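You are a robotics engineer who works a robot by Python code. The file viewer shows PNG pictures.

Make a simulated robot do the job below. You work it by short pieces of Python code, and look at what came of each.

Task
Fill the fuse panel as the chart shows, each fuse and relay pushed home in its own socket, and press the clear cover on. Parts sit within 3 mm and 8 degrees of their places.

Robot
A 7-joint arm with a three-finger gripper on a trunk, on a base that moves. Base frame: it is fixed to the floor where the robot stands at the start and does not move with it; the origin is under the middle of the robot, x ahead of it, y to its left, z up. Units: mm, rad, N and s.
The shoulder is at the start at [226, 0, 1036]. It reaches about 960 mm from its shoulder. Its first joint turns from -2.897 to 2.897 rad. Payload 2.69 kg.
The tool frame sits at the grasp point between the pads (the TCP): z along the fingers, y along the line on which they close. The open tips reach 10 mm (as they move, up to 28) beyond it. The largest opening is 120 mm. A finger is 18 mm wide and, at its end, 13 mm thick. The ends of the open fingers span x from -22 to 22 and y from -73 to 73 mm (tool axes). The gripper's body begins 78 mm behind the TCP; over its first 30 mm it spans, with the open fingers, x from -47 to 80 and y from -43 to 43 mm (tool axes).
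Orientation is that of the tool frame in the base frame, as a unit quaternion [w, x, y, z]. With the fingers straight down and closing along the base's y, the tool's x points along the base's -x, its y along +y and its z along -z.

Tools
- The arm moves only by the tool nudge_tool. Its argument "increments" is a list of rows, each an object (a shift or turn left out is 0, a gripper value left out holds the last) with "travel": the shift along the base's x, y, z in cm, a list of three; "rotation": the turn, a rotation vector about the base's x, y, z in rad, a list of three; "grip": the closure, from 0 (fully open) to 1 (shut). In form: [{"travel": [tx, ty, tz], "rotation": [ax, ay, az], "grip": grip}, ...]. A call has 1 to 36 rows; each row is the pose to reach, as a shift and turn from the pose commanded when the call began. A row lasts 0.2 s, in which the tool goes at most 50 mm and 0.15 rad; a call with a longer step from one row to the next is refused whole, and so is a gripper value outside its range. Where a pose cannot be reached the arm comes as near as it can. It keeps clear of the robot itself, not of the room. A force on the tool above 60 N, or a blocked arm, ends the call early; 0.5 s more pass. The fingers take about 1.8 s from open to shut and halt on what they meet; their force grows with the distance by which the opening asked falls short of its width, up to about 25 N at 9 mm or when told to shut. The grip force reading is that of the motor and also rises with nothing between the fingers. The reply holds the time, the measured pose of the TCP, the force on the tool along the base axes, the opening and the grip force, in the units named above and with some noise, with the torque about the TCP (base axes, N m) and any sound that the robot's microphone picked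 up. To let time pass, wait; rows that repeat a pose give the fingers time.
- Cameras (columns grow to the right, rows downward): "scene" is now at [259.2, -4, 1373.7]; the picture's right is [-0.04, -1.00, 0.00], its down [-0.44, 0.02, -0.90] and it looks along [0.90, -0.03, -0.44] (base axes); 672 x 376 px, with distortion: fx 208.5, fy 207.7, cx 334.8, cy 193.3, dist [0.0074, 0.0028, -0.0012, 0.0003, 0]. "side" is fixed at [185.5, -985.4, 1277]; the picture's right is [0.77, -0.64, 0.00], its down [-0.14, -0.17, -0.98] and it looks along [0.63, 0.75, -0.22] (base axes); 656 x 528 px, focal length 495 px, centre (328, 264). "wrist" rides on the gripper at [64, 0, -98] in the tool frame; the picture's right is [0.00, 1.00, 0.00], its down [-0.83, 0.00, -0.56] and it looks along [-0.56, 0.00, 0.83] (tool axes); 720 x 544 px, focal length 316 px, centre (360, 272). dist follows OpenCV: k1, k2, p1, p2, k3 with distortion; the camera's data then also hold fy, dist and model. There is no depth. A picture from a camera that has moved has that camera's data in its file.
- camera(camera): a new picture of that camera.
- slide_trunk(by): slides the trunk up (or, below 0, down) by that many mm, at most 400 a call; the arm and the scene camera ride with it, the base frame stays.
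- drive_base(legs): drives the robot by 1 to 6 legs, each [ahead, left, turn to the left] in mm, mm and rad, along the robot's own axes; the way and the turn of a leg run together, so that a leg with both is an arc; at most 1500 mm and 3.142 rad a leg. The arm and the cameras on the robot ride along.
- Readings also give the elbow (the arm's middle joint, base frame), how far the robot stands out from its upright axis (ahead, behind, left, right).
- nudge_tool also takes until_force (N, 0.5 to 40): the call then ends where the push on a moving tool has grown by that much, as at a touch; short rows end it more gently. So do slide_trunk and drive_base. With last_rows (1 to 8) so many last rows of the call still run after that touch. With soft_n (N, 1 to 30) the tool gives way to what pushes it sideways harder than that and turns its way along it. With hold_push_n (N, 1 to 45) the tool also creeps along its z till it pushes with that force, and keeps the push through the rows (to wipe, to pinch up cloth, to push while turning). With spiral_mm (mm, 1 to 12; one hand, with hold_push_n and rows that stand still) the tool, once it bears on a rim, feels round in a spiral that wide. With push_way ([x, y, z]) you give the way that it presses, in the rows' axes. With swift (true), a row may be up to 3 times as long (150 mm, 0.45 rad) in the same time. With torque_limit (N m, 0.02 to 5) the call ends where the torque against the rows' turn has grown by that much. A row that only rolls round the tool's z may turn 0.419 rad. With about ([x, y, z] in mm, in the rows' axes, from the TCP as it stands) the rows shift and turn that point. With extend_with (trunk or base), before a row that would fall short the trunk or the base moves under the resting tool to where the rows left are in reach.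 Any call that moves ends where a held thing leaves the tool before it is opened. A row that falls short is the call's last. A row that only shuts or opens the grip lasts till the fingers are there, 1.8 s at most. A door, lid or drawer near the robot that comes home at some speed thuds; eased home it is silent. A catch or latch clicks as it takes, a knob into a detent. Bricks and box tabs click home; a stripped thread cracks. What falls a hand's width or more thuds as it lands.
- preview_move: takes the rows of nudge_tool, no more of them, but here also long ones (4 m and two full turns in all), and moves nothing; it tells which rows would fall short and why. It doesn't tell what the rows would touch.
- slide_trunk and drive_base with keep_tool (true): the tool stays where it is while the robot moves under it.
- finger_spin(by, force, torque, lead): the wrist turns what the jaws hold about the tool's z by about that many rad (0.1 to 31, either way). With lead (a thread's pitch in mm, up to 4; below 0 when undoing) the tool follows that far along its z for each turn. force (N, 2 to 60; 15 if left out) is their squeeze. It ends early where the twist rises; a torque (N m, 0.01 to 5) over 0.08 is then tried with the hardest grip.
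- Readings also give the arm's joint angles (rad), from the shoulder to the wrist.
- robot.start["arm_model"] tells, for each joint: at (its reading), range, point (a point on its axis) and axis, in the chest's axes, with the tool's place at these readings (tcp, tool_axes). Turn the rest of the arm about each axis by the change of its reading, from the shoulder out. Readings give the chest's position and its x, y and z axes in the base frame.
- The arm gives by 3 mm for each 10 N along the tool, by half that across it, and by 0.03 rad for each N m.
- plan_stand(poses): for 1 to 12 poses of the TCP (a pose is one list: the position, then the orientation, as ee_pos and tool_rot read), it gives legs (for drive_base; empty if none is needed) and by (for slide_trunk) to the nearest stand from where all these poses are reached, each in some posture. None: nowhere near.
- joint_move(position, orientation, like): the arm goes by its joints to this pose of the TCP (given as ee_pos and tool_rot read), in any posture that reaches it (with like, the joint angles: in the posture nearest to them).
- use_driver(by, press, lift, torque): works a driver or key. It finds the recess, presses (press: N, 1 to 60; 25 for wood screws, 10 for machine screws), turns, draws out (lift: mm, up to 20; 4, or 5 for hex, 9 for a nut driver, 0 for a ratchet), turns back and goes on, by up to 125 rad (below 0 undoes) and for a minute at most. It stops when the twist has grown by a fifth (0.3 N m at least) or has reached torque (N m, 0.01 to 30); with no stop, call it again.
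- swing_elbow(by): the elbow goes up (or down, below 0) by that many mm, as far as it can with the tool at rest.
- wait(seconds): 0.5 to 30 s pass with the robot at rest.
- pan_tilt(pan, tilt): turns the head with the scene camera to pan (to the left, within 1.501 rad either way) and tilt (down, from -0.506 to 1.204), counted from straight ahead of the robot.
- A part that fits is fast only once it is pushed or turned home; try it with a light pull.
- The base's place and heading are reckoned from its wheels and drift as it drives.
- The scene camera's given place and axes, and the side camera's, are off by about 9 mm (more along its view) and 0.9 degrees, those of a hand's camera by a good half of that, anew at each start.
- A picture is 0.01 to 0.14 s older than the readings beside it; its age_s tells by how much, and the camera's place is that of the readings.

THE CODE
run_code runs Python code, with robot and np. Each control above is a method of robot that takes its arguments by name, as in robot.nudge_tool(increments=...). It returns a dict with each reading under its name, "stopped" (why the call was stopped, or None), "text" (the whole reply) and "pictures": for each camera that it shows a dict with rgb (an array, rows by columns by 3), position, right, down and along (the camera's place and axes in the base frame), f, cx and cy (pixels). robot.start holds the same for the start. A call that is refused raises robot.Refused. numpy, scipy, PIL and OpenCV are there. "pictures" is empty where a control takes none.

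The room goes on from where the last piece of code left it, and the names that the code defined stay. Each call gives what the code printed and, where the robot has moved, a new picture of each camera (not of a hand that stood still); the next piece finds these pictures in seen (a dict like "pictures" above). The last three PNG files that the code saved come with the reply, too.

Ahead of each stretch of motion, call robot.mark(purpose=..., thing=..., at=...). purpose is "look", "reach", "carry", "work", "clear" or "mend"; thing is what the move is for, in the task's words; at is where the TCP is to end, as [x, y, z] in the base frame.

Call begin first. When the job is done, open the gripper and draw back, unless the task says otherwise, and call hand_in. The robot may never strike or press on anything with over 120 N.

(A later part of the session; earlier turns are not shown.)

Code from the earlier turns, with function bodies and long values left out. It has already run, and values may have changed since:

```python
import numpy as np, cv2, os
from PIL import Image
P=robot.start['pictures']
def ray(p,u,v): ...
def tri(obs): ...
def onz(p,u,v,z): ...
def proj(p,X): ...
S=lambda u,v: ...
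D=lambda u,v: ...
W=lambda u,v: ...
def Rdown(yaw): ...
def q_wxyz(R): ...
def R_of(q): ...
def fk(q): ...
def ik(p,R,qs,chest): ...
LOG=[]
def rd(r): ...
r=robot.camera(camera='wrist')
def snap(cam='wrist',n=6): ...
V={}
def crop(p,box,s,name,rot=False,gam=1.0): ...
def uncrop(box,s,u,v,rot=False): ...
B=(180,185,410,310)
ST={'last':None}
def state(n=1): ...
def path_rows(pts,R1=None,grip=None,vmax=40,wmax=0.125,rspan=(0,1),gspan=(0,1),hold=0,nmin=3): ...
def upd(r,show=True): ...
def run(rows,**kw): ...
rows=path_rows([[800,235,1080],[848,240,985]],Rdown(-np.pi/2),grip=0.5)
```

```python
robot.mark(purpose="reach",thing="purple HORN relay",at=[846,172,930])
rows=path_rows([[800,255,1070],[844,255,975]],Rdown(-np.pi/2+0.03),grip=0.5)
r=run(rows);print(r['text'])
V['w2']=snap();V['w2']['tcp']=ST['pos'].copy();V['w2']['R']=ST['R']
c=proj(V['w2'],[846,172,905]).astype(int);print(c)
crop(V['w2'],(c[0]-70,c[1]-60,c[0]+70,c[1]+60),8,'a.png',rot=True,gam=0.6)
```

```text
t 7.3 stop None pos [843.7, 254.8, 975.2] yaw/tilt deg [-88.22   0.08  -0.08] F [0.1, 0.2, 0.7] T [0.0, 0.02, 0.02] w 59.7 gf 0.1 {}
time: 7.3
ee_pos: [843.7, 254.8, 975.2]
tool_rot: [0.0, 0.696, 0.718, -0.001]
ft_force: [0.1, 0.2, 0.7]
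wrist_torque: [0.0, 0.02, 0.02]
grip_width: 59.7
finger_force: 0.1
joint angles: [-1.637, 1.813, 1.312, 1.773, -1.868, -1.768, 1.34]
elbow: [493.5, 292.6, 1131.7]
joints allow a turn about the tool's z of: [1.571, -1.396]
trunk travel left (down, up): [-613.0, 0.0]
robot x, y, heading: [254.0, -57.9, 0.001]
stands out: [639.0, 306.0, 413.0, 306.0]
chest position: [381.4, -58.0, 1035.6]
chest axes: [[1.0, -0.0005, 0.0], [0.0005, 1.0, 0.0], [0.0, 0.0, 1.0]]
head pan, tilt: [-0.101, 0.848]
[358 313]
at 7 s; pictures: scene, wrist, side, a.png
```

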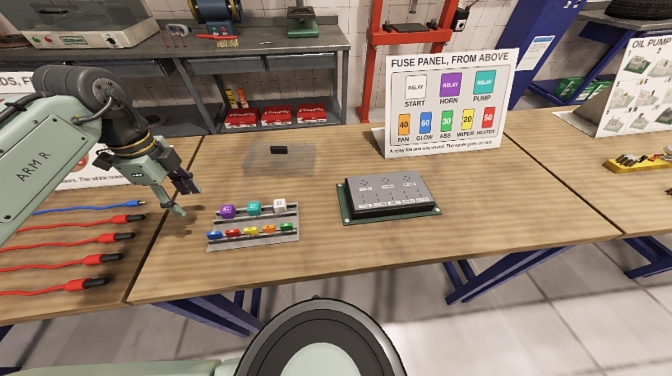

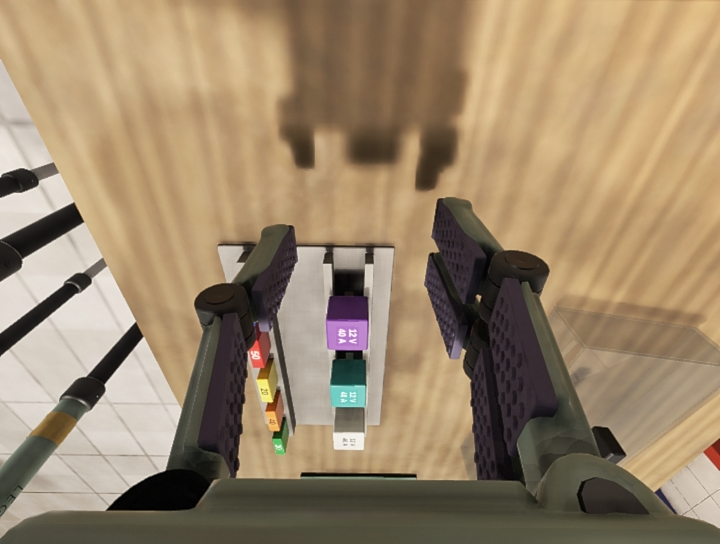

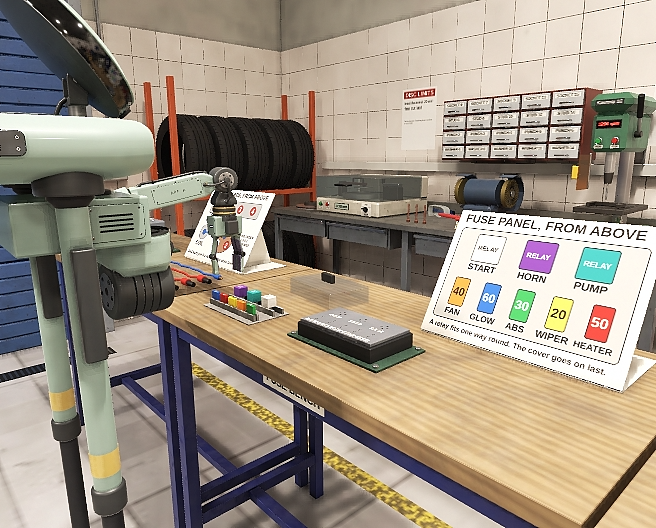

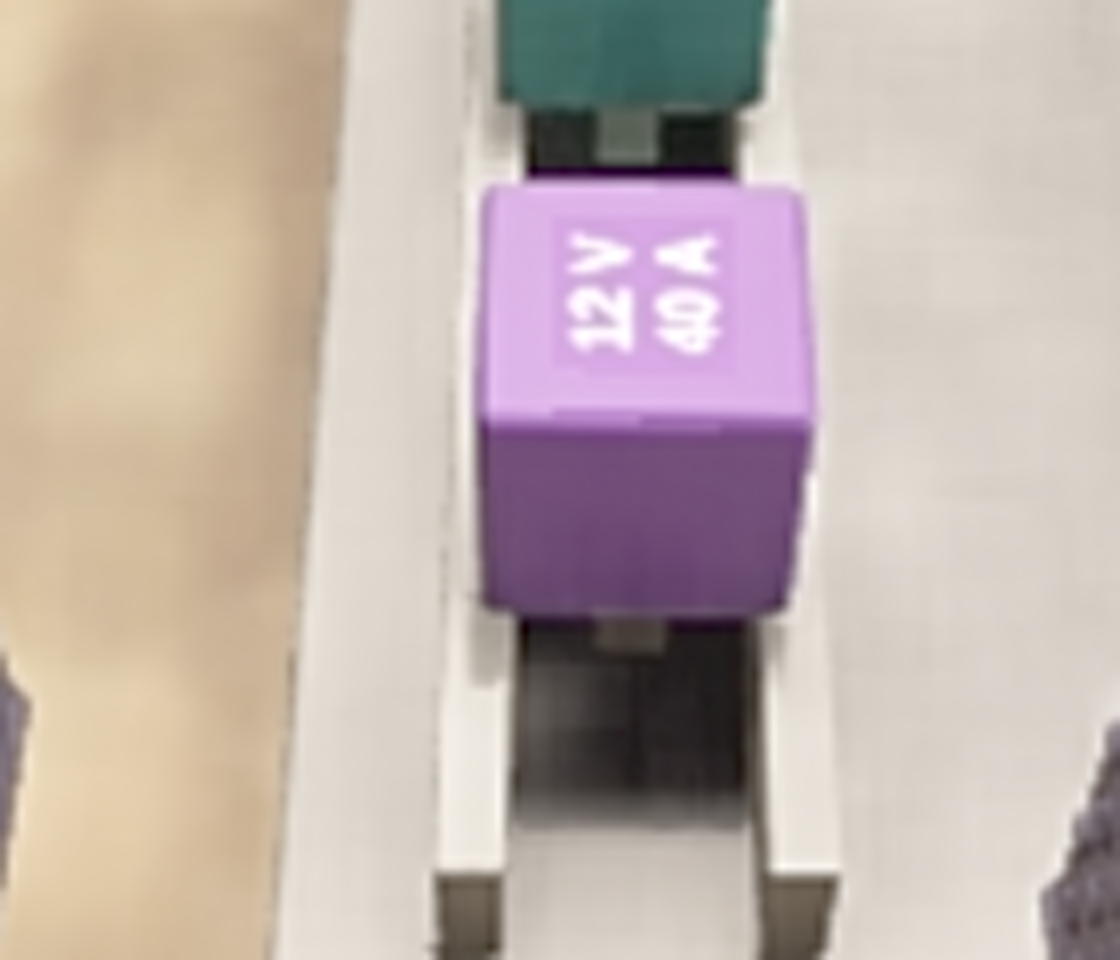

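```python
V['w2b']=snap(n=40)
def crop2(p,box,s,name,lo,hi,rot=True,interp=cv2.INTER_CUBIC):
    a=np.asarray(p['rgb'],float)[box[1]:box[3],box[0]:box[2]]
    a=(a-lo)/(hi-lo)*255
    a=cv2.resize(a.astype(np.float32),None,fx=s,fy=s,interpolation=interp)
    if rot:a=a[::-1,::-1]
    Image.fromarray(np.clip(a,0,255).astype(np.uint8)).save(name)
crop2(V['w2b'],(325,345,375,420),14,'a.png',0,70)
crop2(V['w2b'],(325,265,375,310),16,'b.png',0,70)
print(V['w2b']['rgb'][349:362,332:366].mean(2).round().astype(int))
print(V['w2b']['rgb'][405:416,332:366].mean(2).round().astype(int))
```

```text
[[184 186 187 161 159 165 167 168 168 169 169 170 169 172 187 189 189 190 189 188 186 187 187 187 188 188 189 189 189 185 177 183 180 174]
 [218 220 220 128  73  72  74  75  75  76  76  76  76  77  86  87  87  88  87  86  86  86  86  86  87  87  87  87  86  83 125 216 212 204]
 [211 212 217 116  32  10   8   8   8   8   9   9   9   7   7   6   8   9   9   8   9  10  12  13  13  11  13  13  12   9  98 213 201 192]
 [203 204 211 112  32  12   8   8   8   7   8   9   9  10  28  27  28  28  29  28  26  15  12  15  15  14  15  15  15   8  87 196 195 190]
 [201 198 204 114  35  15   8   7   7   7   7   7   7  21  56  56  56  56  57  56  52  30  13  13  15  13  14  14  15   8  78 174 160 156]
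 [200 193 192 104  32  16   7   5   6   6   6   6   5  20  54  50  48  50  51  48  50  28  12  14  16  15  15  14  17  10  65 149 147 147]
 [197 178 148  83  31  15   7   5   6   6   7   7   5  15  46  47  45  45  45  43  45  23  12  12  14  15  14  13  16  16  64 130 127 129]
 [190 171 130  75  30  15   8   6   6   6   7   7   5  16  46  48  46  45  44  44  43  21  12  11  13  14  13  12  14  14  56 115 114 119]
 [185 170 133  78  31  16   7   4   4   4   5   4   5  21  46  48  46  45  45  46  44  21  11  11  12  14  13  16  14  13  52 106 110 116]
 [187 184 163  95  34  18  11  14  16  16  15  16  16  24  47  48  46  46  45  45  43  22  11  13  14  13  13  17  16  18  52 101 105 114]
 [187 134  93  51  33  33  32  40  46  47  46  47  47  38  41  40  39  39  40  42  42  34  26  33  33  27  27  30  32  34  47  87  91 110]
 [132  61  30  28  36  37  36  36  37  40  40  39  38  35  35  34  34  34  39  39  40  41  42  47  48  47  46  44  44  44  43  49  42  67]
 [105  33  28  34  39  39  37  36  36  38  38  37  35  35  35  35  35  36  40  39  39  40  45  46  47  47  44  44  45  45  44  38  29  54]]
[[178 179 180 184 187 188 189 190 190 192 192 193 193 193 193 192 192 193 193 193 194 194 194 194 194 194 194 194 194 194 195 194 174 167]
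 [188 185 187 189 183 184 185 185 186 193 194 195 197 196 197 197 197 198 197 197 197 197 197 196 196 196 195 194 195 194 194 191 184 192]
 [198 199 197 157 109 100  99  98  97 100  99  99  98  97  97  97  98  99  99  99  99 100 101 102 106 106 106 109 116 113 119 128 176 184]
 [196 197 194 147  96  88  87  86  81  80  79  76  73  71  69  70  71  73  75  76  74  75  79  81  82  81  80  81  84  84  81  78 145 180]
 [194 195 192 147 100  95  95  95  91  91  90  86  82  80  78  79  80  81  83  84  81  83  86  88  89  88  87  88  89  91  89  72 131 183]
 [190 192 192 146  98  92  93  93  91  90  89  86  82  80  79  81  82  84  86  86  83  84  89  90  90  89  88  90  92  98  98  76 127 180]
 [190 196 197 142 100  96  96  97  95  94  94  91  89  84  84  85  86  87  89  89  86  88  94  94  92  91  91  93  94  98  99  79 127 181]
 [191 200 208 143  99  96  96  97  95  95  95  92  90  86  85  86  86  87  88  89  86  87  94  94  93  93  93  97  99 103 104  82 123 177]
 [186 195 213 144 101 100 100 101  99  98  97  94  92  88  88  88  89  89  90  90  88  88  94  94  93  94  94  98 101 105 106  84 122 176]
 [179 188 200 137 101 101 102 103 102 101 100  97  96  92  91  92  92  92  93  93  92  93  98  98  97  97  96 100 103 107 107  84 121 176]
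 [178 186 192 130  98  99 100 101 102 100  99  97  95  90  90  91  91  92  92  92  93  94  98  98  97  96  95  99 103 106 108  86 119 174]]
at 7 s; pictures: a.png, b.png
```

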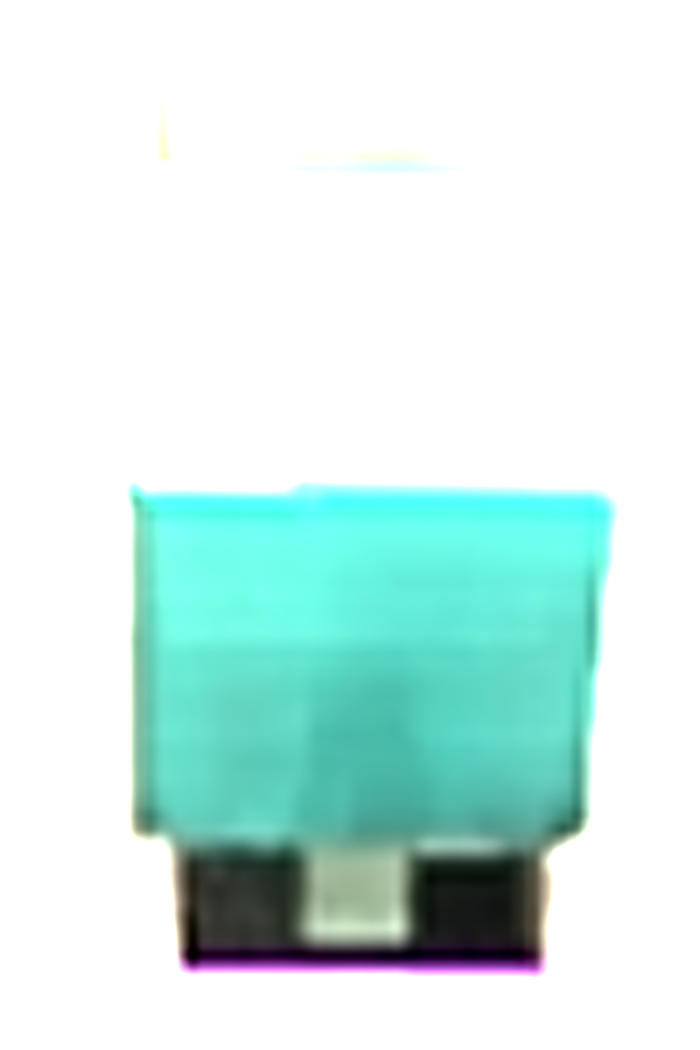

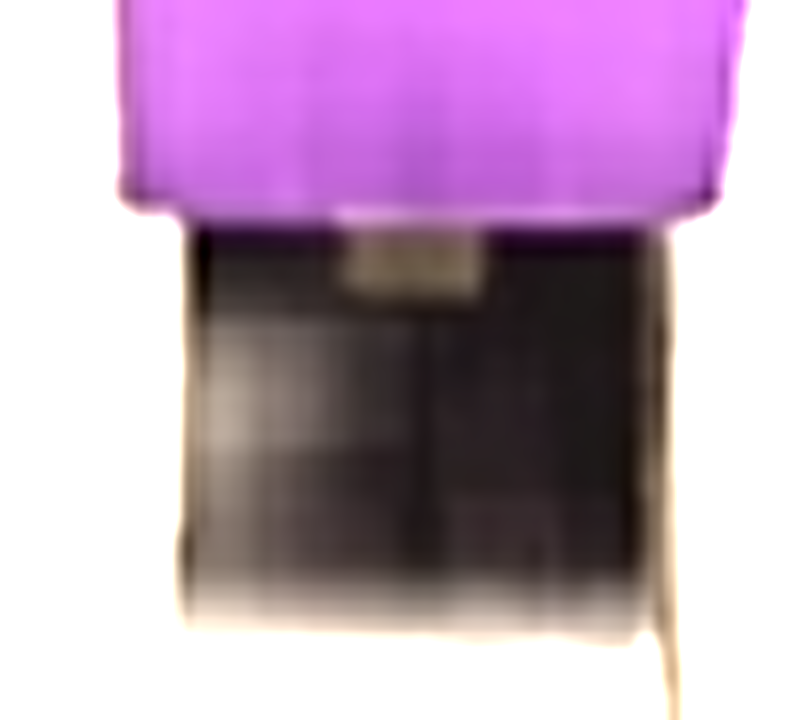

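```python
def rect(p,z,xr,yr,s,name=None,gam=1):
    xs=np.arange(xr[1],xr[0],-1/s)-0.5/s;ys=np.arange(yr[1],yr[0],-1/s)-0.5/s
    X,Y=np.meshgrid(xs,ys,indexing='ij');Pw=np.stack([X,Y,np.full_like(X,z)],-1)-p['position']
    zz=Pw@p['along'];x=(Pw@p['right'])/zz;y=(Pw@p['down'])/zz
    if 'dist' in p:
        k1,k2,p1,p2,k3=p['dist'];r2=x*x+y*y;g=1+k1*r2+k2*r2*r2
        x,y=x*g+2*p1*x*y+p2*(r2+2*x*x),y*g+p1*(r2+2*y*y)+2*p2*x*y
    u=p['cx']+p['f']*x-0.5;v=p['cy']+p.get('fy',p['f'])*y-0.5
    a=cv2.remap(np.asarray(p['rgb'],np.float32),u.astype(np.float32),v.astype(np.float32),cv2.INTER_CUBIC)
    if name: Image.fromarray((255*(np.clip(a,0,255)/255)**gam).astype(np.uint8)).save(name)
    return a
rect(V['w1'],920,(800,950),(-260,-120),7,'a.png')
rect(P['wrist'],920,(800,950),(-360,-120),5,'b.png')
rect(V['s1'],920,(790,960),(-380,-120),5,'c.png')
```

```text
at 7 s; pictures: a.png, b.png, c.png
```

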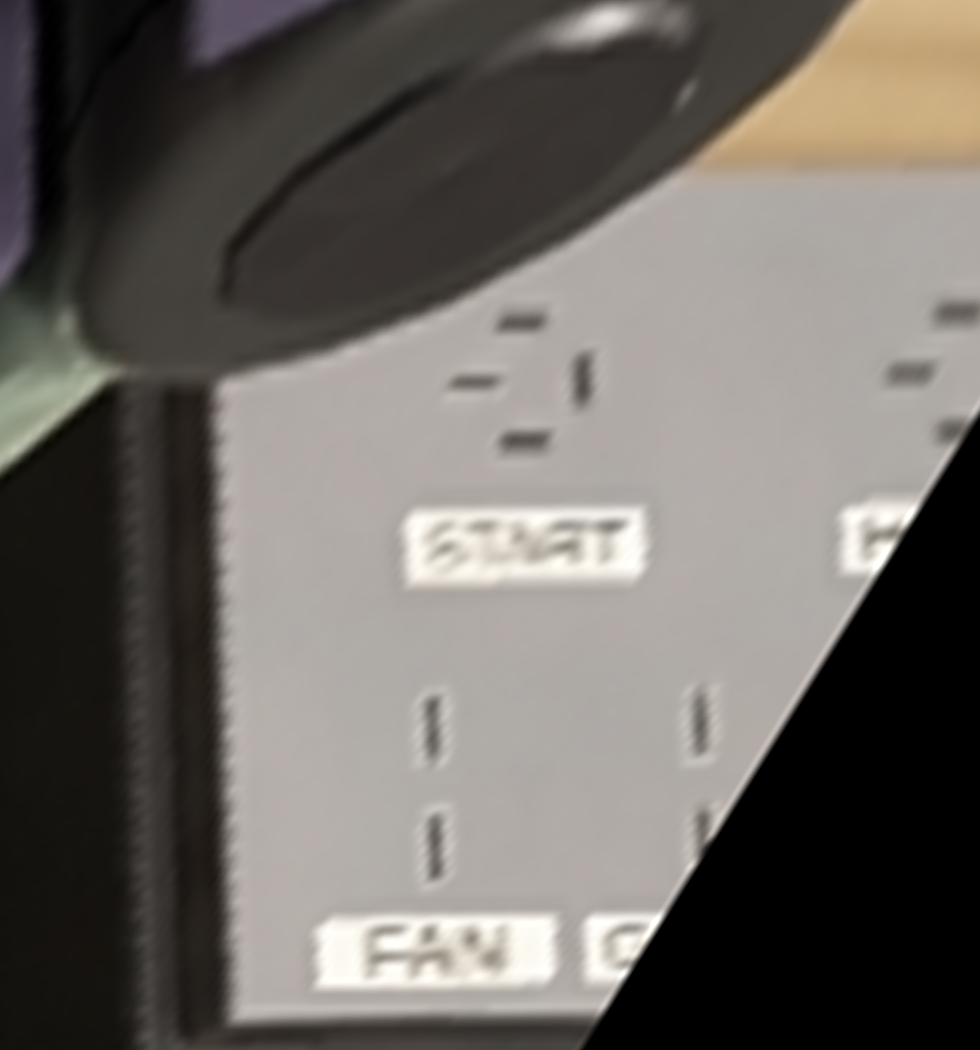

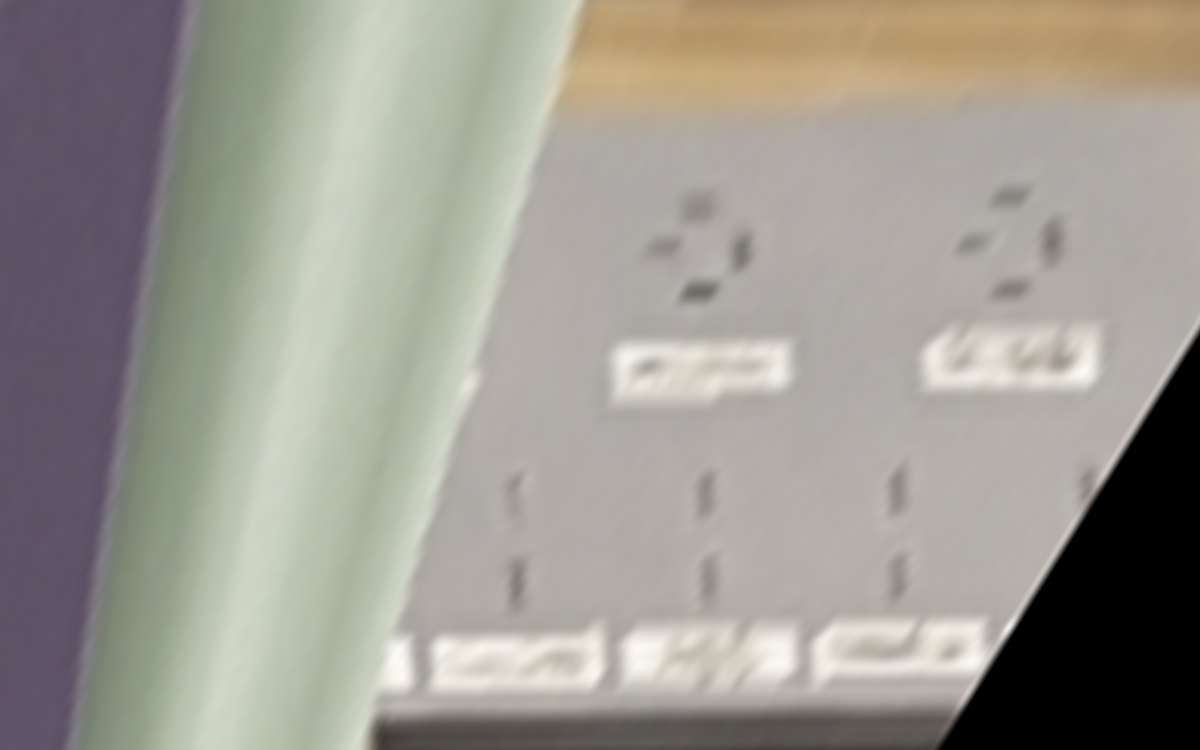

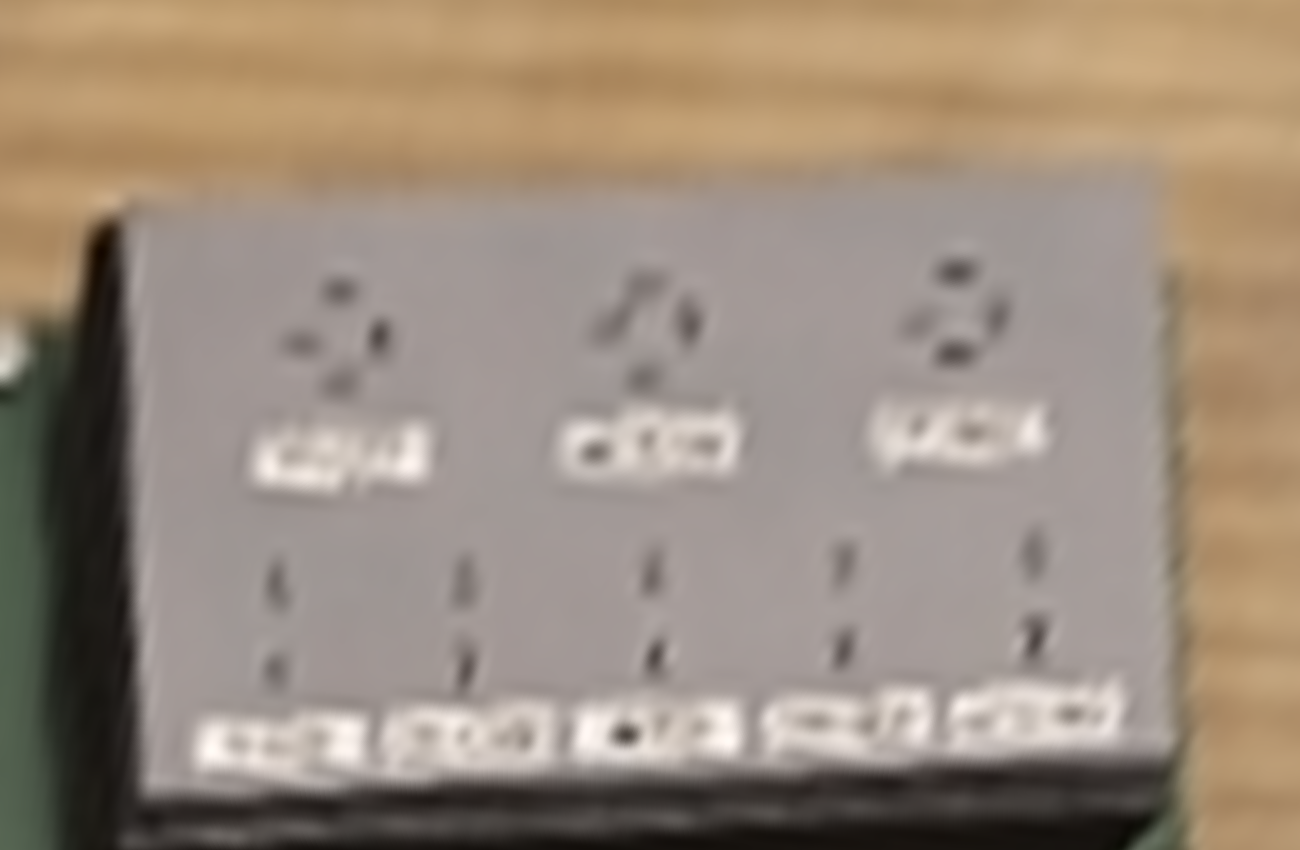

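```python
robot.mark(purpose="look",thing="pins of the relays (a relay fits one way round)",at=[842,300,918])
r=run(path_rows([[842,300,918]],None))
def wsnap(key,n=8):
    p=snap(n=n);p['tcp']=ST['pos'].copy();p['R']=ST['R'];p['w']=ST['last']['grip_width'];V[key]=p;return p
p=wsnap('w3',30)
c=proj(p,[846,186,897]).astype(int);print(c)
crop(p,(c[0]-60,c[1]-40,c[0]+40,c[1]+70),9,'a.png',rot=True,gam=0.5)
```

```text
t 8.2 stop None pos [842.1, 300.4, 917.3] yaw/tilt deg [-88.22   0.08  -0.24] F [1.4, -0.1, 0.3] T [-0.03, -0.01, 0.02] w 59.7 gf 0.0 {}
[354 403]
at 8 s; pictures: scene, wrist, side, a.png
```

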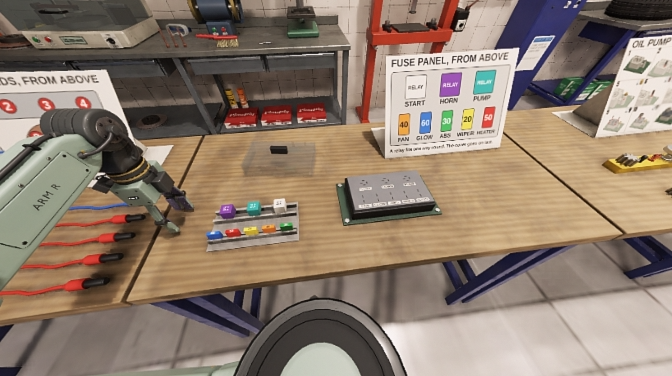

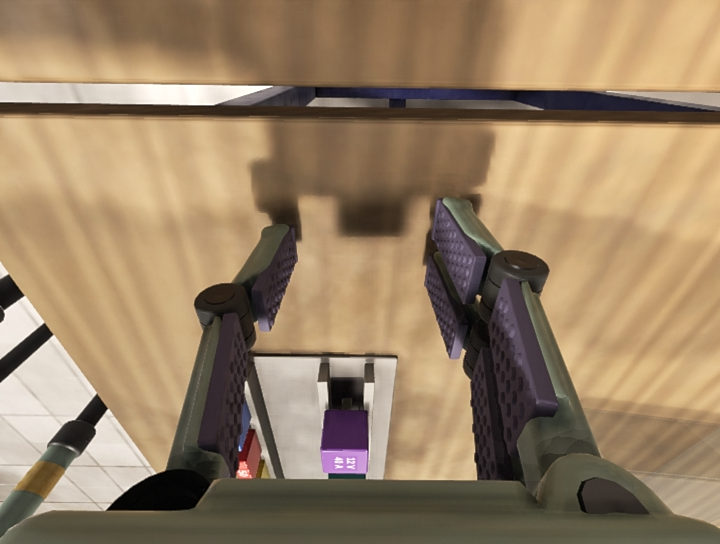

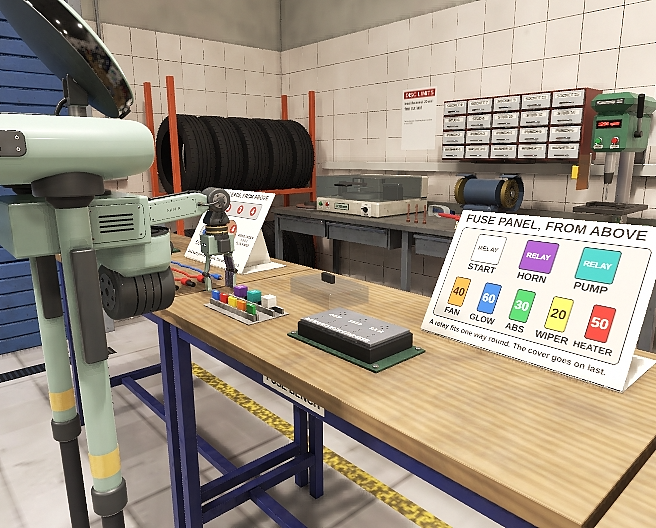

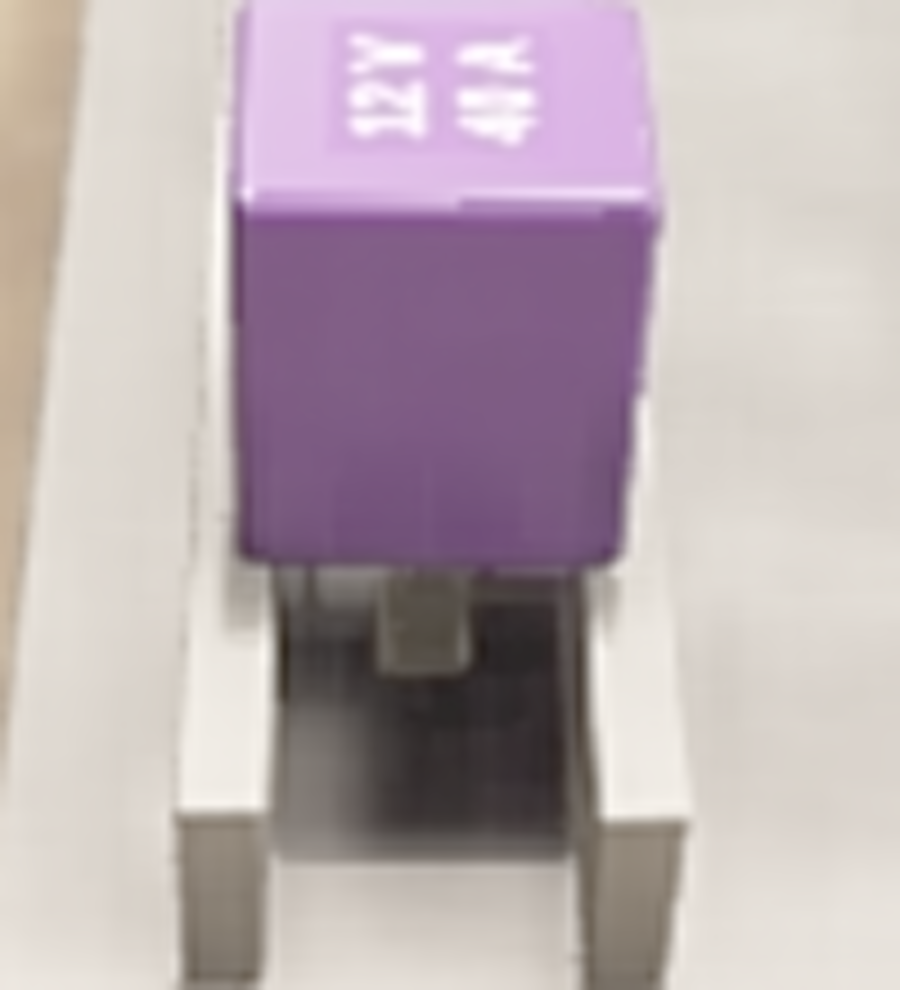

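```python
crop2(V['w3'],(325,390,372,418),22,'a.png',0,110)
print(V['w3']['rgb'][396:412,328:368].mean(2).round().astype(int))
```

```text
[[ 92  18  27  19   9   9  10   9   8   8   9  10   9   9   8   6   6   6   8   9   8   9  11  12  13  14  14  17  22  21  22  22  24  24  15  91 206 216 210
  210]
 [ 95  18  27  21  10   9  10   9   8   8   8  10   9   8   7   8   8   8  10  12  12  12  12  13  12  13  12  15  20  19  19  20  21  22  13  92 207 215 209
  209]
 [ 97  18  27  21  10   8   8   7   7   7   6   7   7   8  17  22  23  23  25  26  27  27  25  25  13  10  10  13  17  15  17  16  19  20  12  93 208 214 209
  209]
 [ 98  17  26  21   9   7   7   7   7   7   6   7   6  13  37  27  24  25  25  25  25  26  34  34  14   9  10  13  16  14  16  15  18  18  11  99 219 214 207
  208]
 [100  18  27  24   9   7   7   7   7   7   6   6   5  17  45  28  24  25  25  24  24  26  35  35  14   8   9  11  14  13  14  13  16  16   9  99 218 210 204
  206]
 [ 98  19  27  24   9   7   7   7   7   7   7   7   5  15  43  27  21  21  22  23  23  24  33  35  14   9   9  11  15  13  14  14  16  16   9  96 209 190 185
  187]
 [ 93  24  26  25  10   8   8   8   8   8   8   8   7  14  38  25  21  22  22  23  22  24  30  36  15  13  16  18  20  19  18  17  21  21  12  84 188 179 175
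  173]
 [ 87  24  27  28  12   9   8   8   9   9   8   8   8  13  32  24  22  23  24  23  24  29  31  37  17  16  19  21  23  21  21  19  23  23  15  76 168 144 137
  142]
 [ 75  24  26  27  12  10  10   9   9   9   8   8   9  12  27  24  23  24  24  24  24  24  27  36  20  20  22  22  22  22  22  22  24  23  15  62 141 127 124
  130]
 [ 70  27  26  27  14  11  11  11  10  10   9   9  11  14  26  25  24  25  25  25  25  24  26  37  24  28  30  30  30  30  24  21  26  30  19  56 129 117 115
  119]
 [ 73  30  25  28  20  17  17  17  17  18  18  17  17  20  26  25  25  26  26  25  26  26  27  40  35  41  41  41  42  43  32  22  33  40  28  50 115 103 103
  107]
 [ 77  32  22  25  19  16  16  16  16  17  17  17  18  21  29  26  23  23  23  23  24  29  29  42  42  49  49  48  49  50  40  24  39  46  37  44 102 102 105
  103]
 [ 82  35  23  27  22  20  21  20  19  20  20  17  17  22  32  30  25  25  26  24  29  31  34  48  53  59  60  59  59  58  47  26  44  51  43  44 100  98  98
   97]
 [ 67  38  33  44  42  40  40  39  37  36  34  24  24  33  35  35  32  32  32  30  40  38  46  60  66  66  65  65  67  65  53  31  48  55  49  45  96  99  96
   97]
 [ 38  35  37  40  39  38  38  37  37  36  36  34  34  35  35  36  36  37  37  36  38  36  37  39  40  39  39  38  40  39  35  29  34  35  34  30  45  47  56
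   82]
 [ 40  43  46  46  45  45  45  44  44  44  44  44  43  42  43  42  42  44  45  44  43  43  41  41  40  39  39  39  39  42  40  39  39  38  39  38  32  28  24
   52]]
at 8 s; pictures: a.png
```

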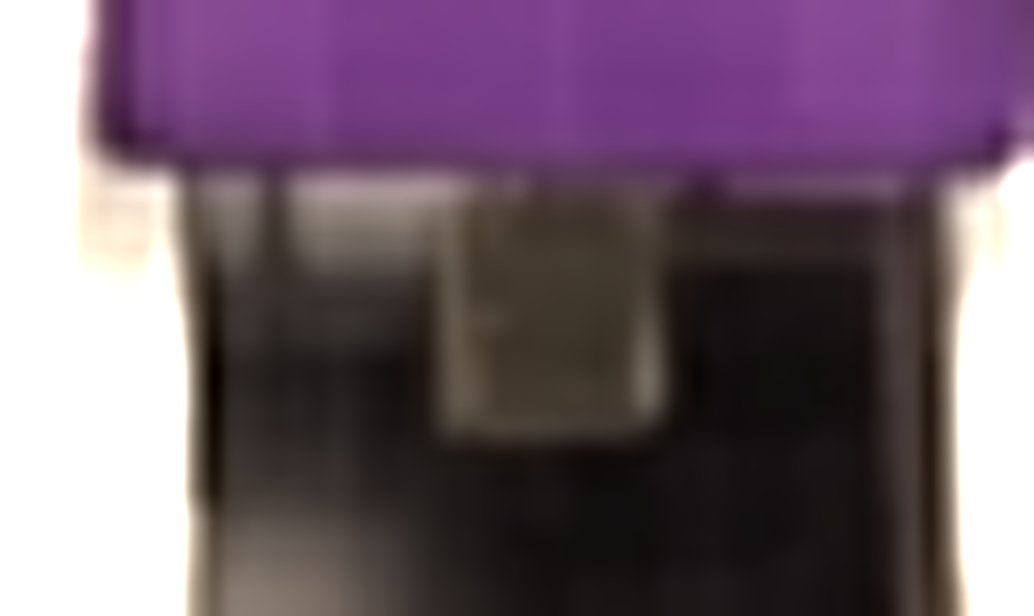

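```python
robot.mark(purpose="reach",thing="purple HORN relay",at=[843,172,928])
r=run(path_rows([[842,280,975],[843,200,980],[843,173,965]],Rdown(np.radians(-88))))
p=wsnap('w4')
c=proj(p,[845,172,915]).astype(int);print(c)
crop(p,(c[0]-150,c[1]-80,c[0]+130,c[1]+150),4,'a.png')
```

```text
t 10.0 stop None pos [842.0, 171.7, 966.5] yaw/tilt deg [-88.06  -0.08   0.24] F [0.3, -0.8, -0.8] T [0.01, 0.02, 0.03] w 59.7 gf 0.1 {}
[366 215]
at 10 s; pictures: scene, wrist, side, a.png
```

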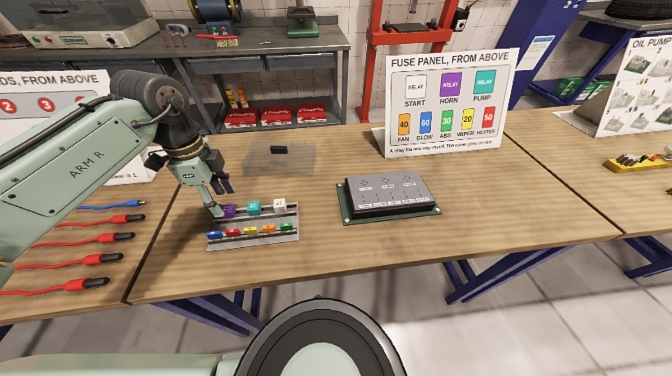

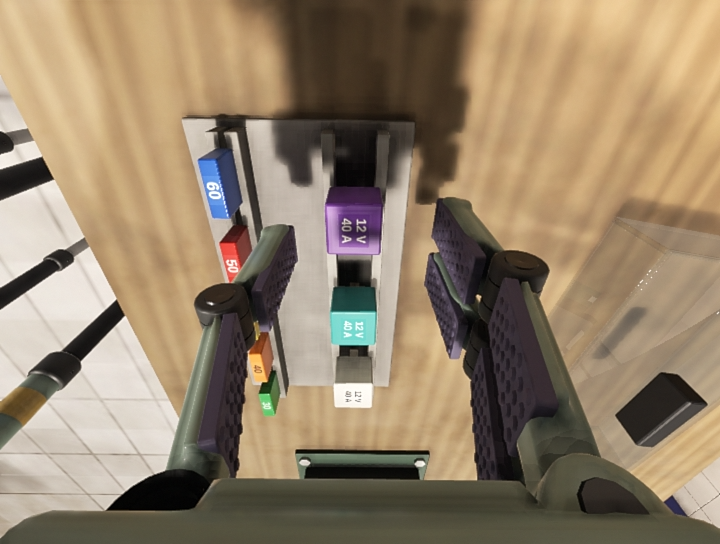

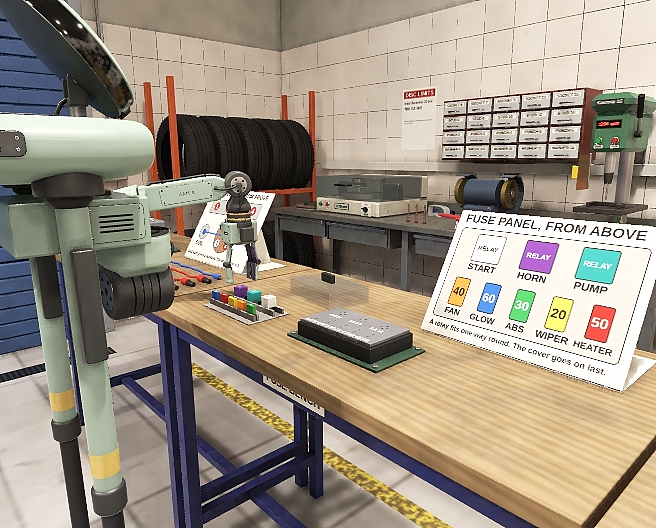

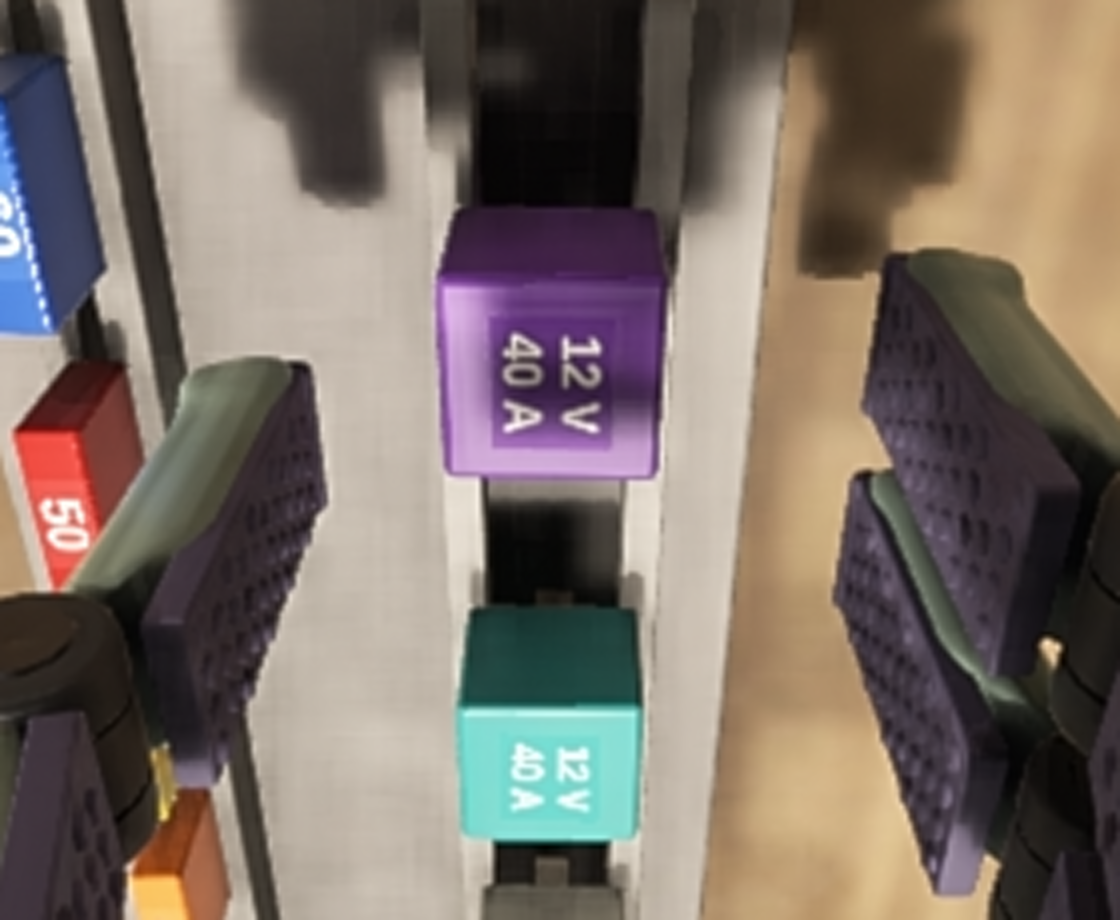

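```python
V['w1']['tcp']=np.array([693.8,176.9,1112.5]);V['w1']['R']=Rdown(0)
for k in ['w1','w2','w3','w4']:
    p=V[k];Rm=p['R'].as_matrix()
    print(k,Rm.T@(p['position']-p['tcp']),(Rm.T@p['right']).round(4).tolist(),(Rm.T@p['along']).round(4).tolist(),p['f'])
print(r['tool_rot'])
crop(V['w4'],(170,105,430,425),4,'a.png')
crop(V['w2'],(205,230,415,465),5,'b.png')
crop(V['w3'],(235,340,415,485),6,'c.png')
```

```text
w1 [ 62.3  -0.5 -98. ] [0.0058, 1.0, 0.0005] [-0.5565, 0.0028, 0.8309] 316.3
w2 [ 63.78   0.35 -97.19] [0.0045, 1.0, 0.0003] [-0.5555, 0.0023, 0.8315] 316.3
w3 [ 63.84   2.45 -98.17] [0.0056, 1.0, -0.0007] [-0.555, 0.0037, 0.8318] 316.3
w4 [ 65.18  -0.66 -97.83] [0.0035, 1.0, 0.0003] [-0.5555, 0.0016, 0.8316] 316.3
[-0.001, 0.695, 0.719, 0.002]
at 10 s; pictures: a.png, b.png, c.png
```

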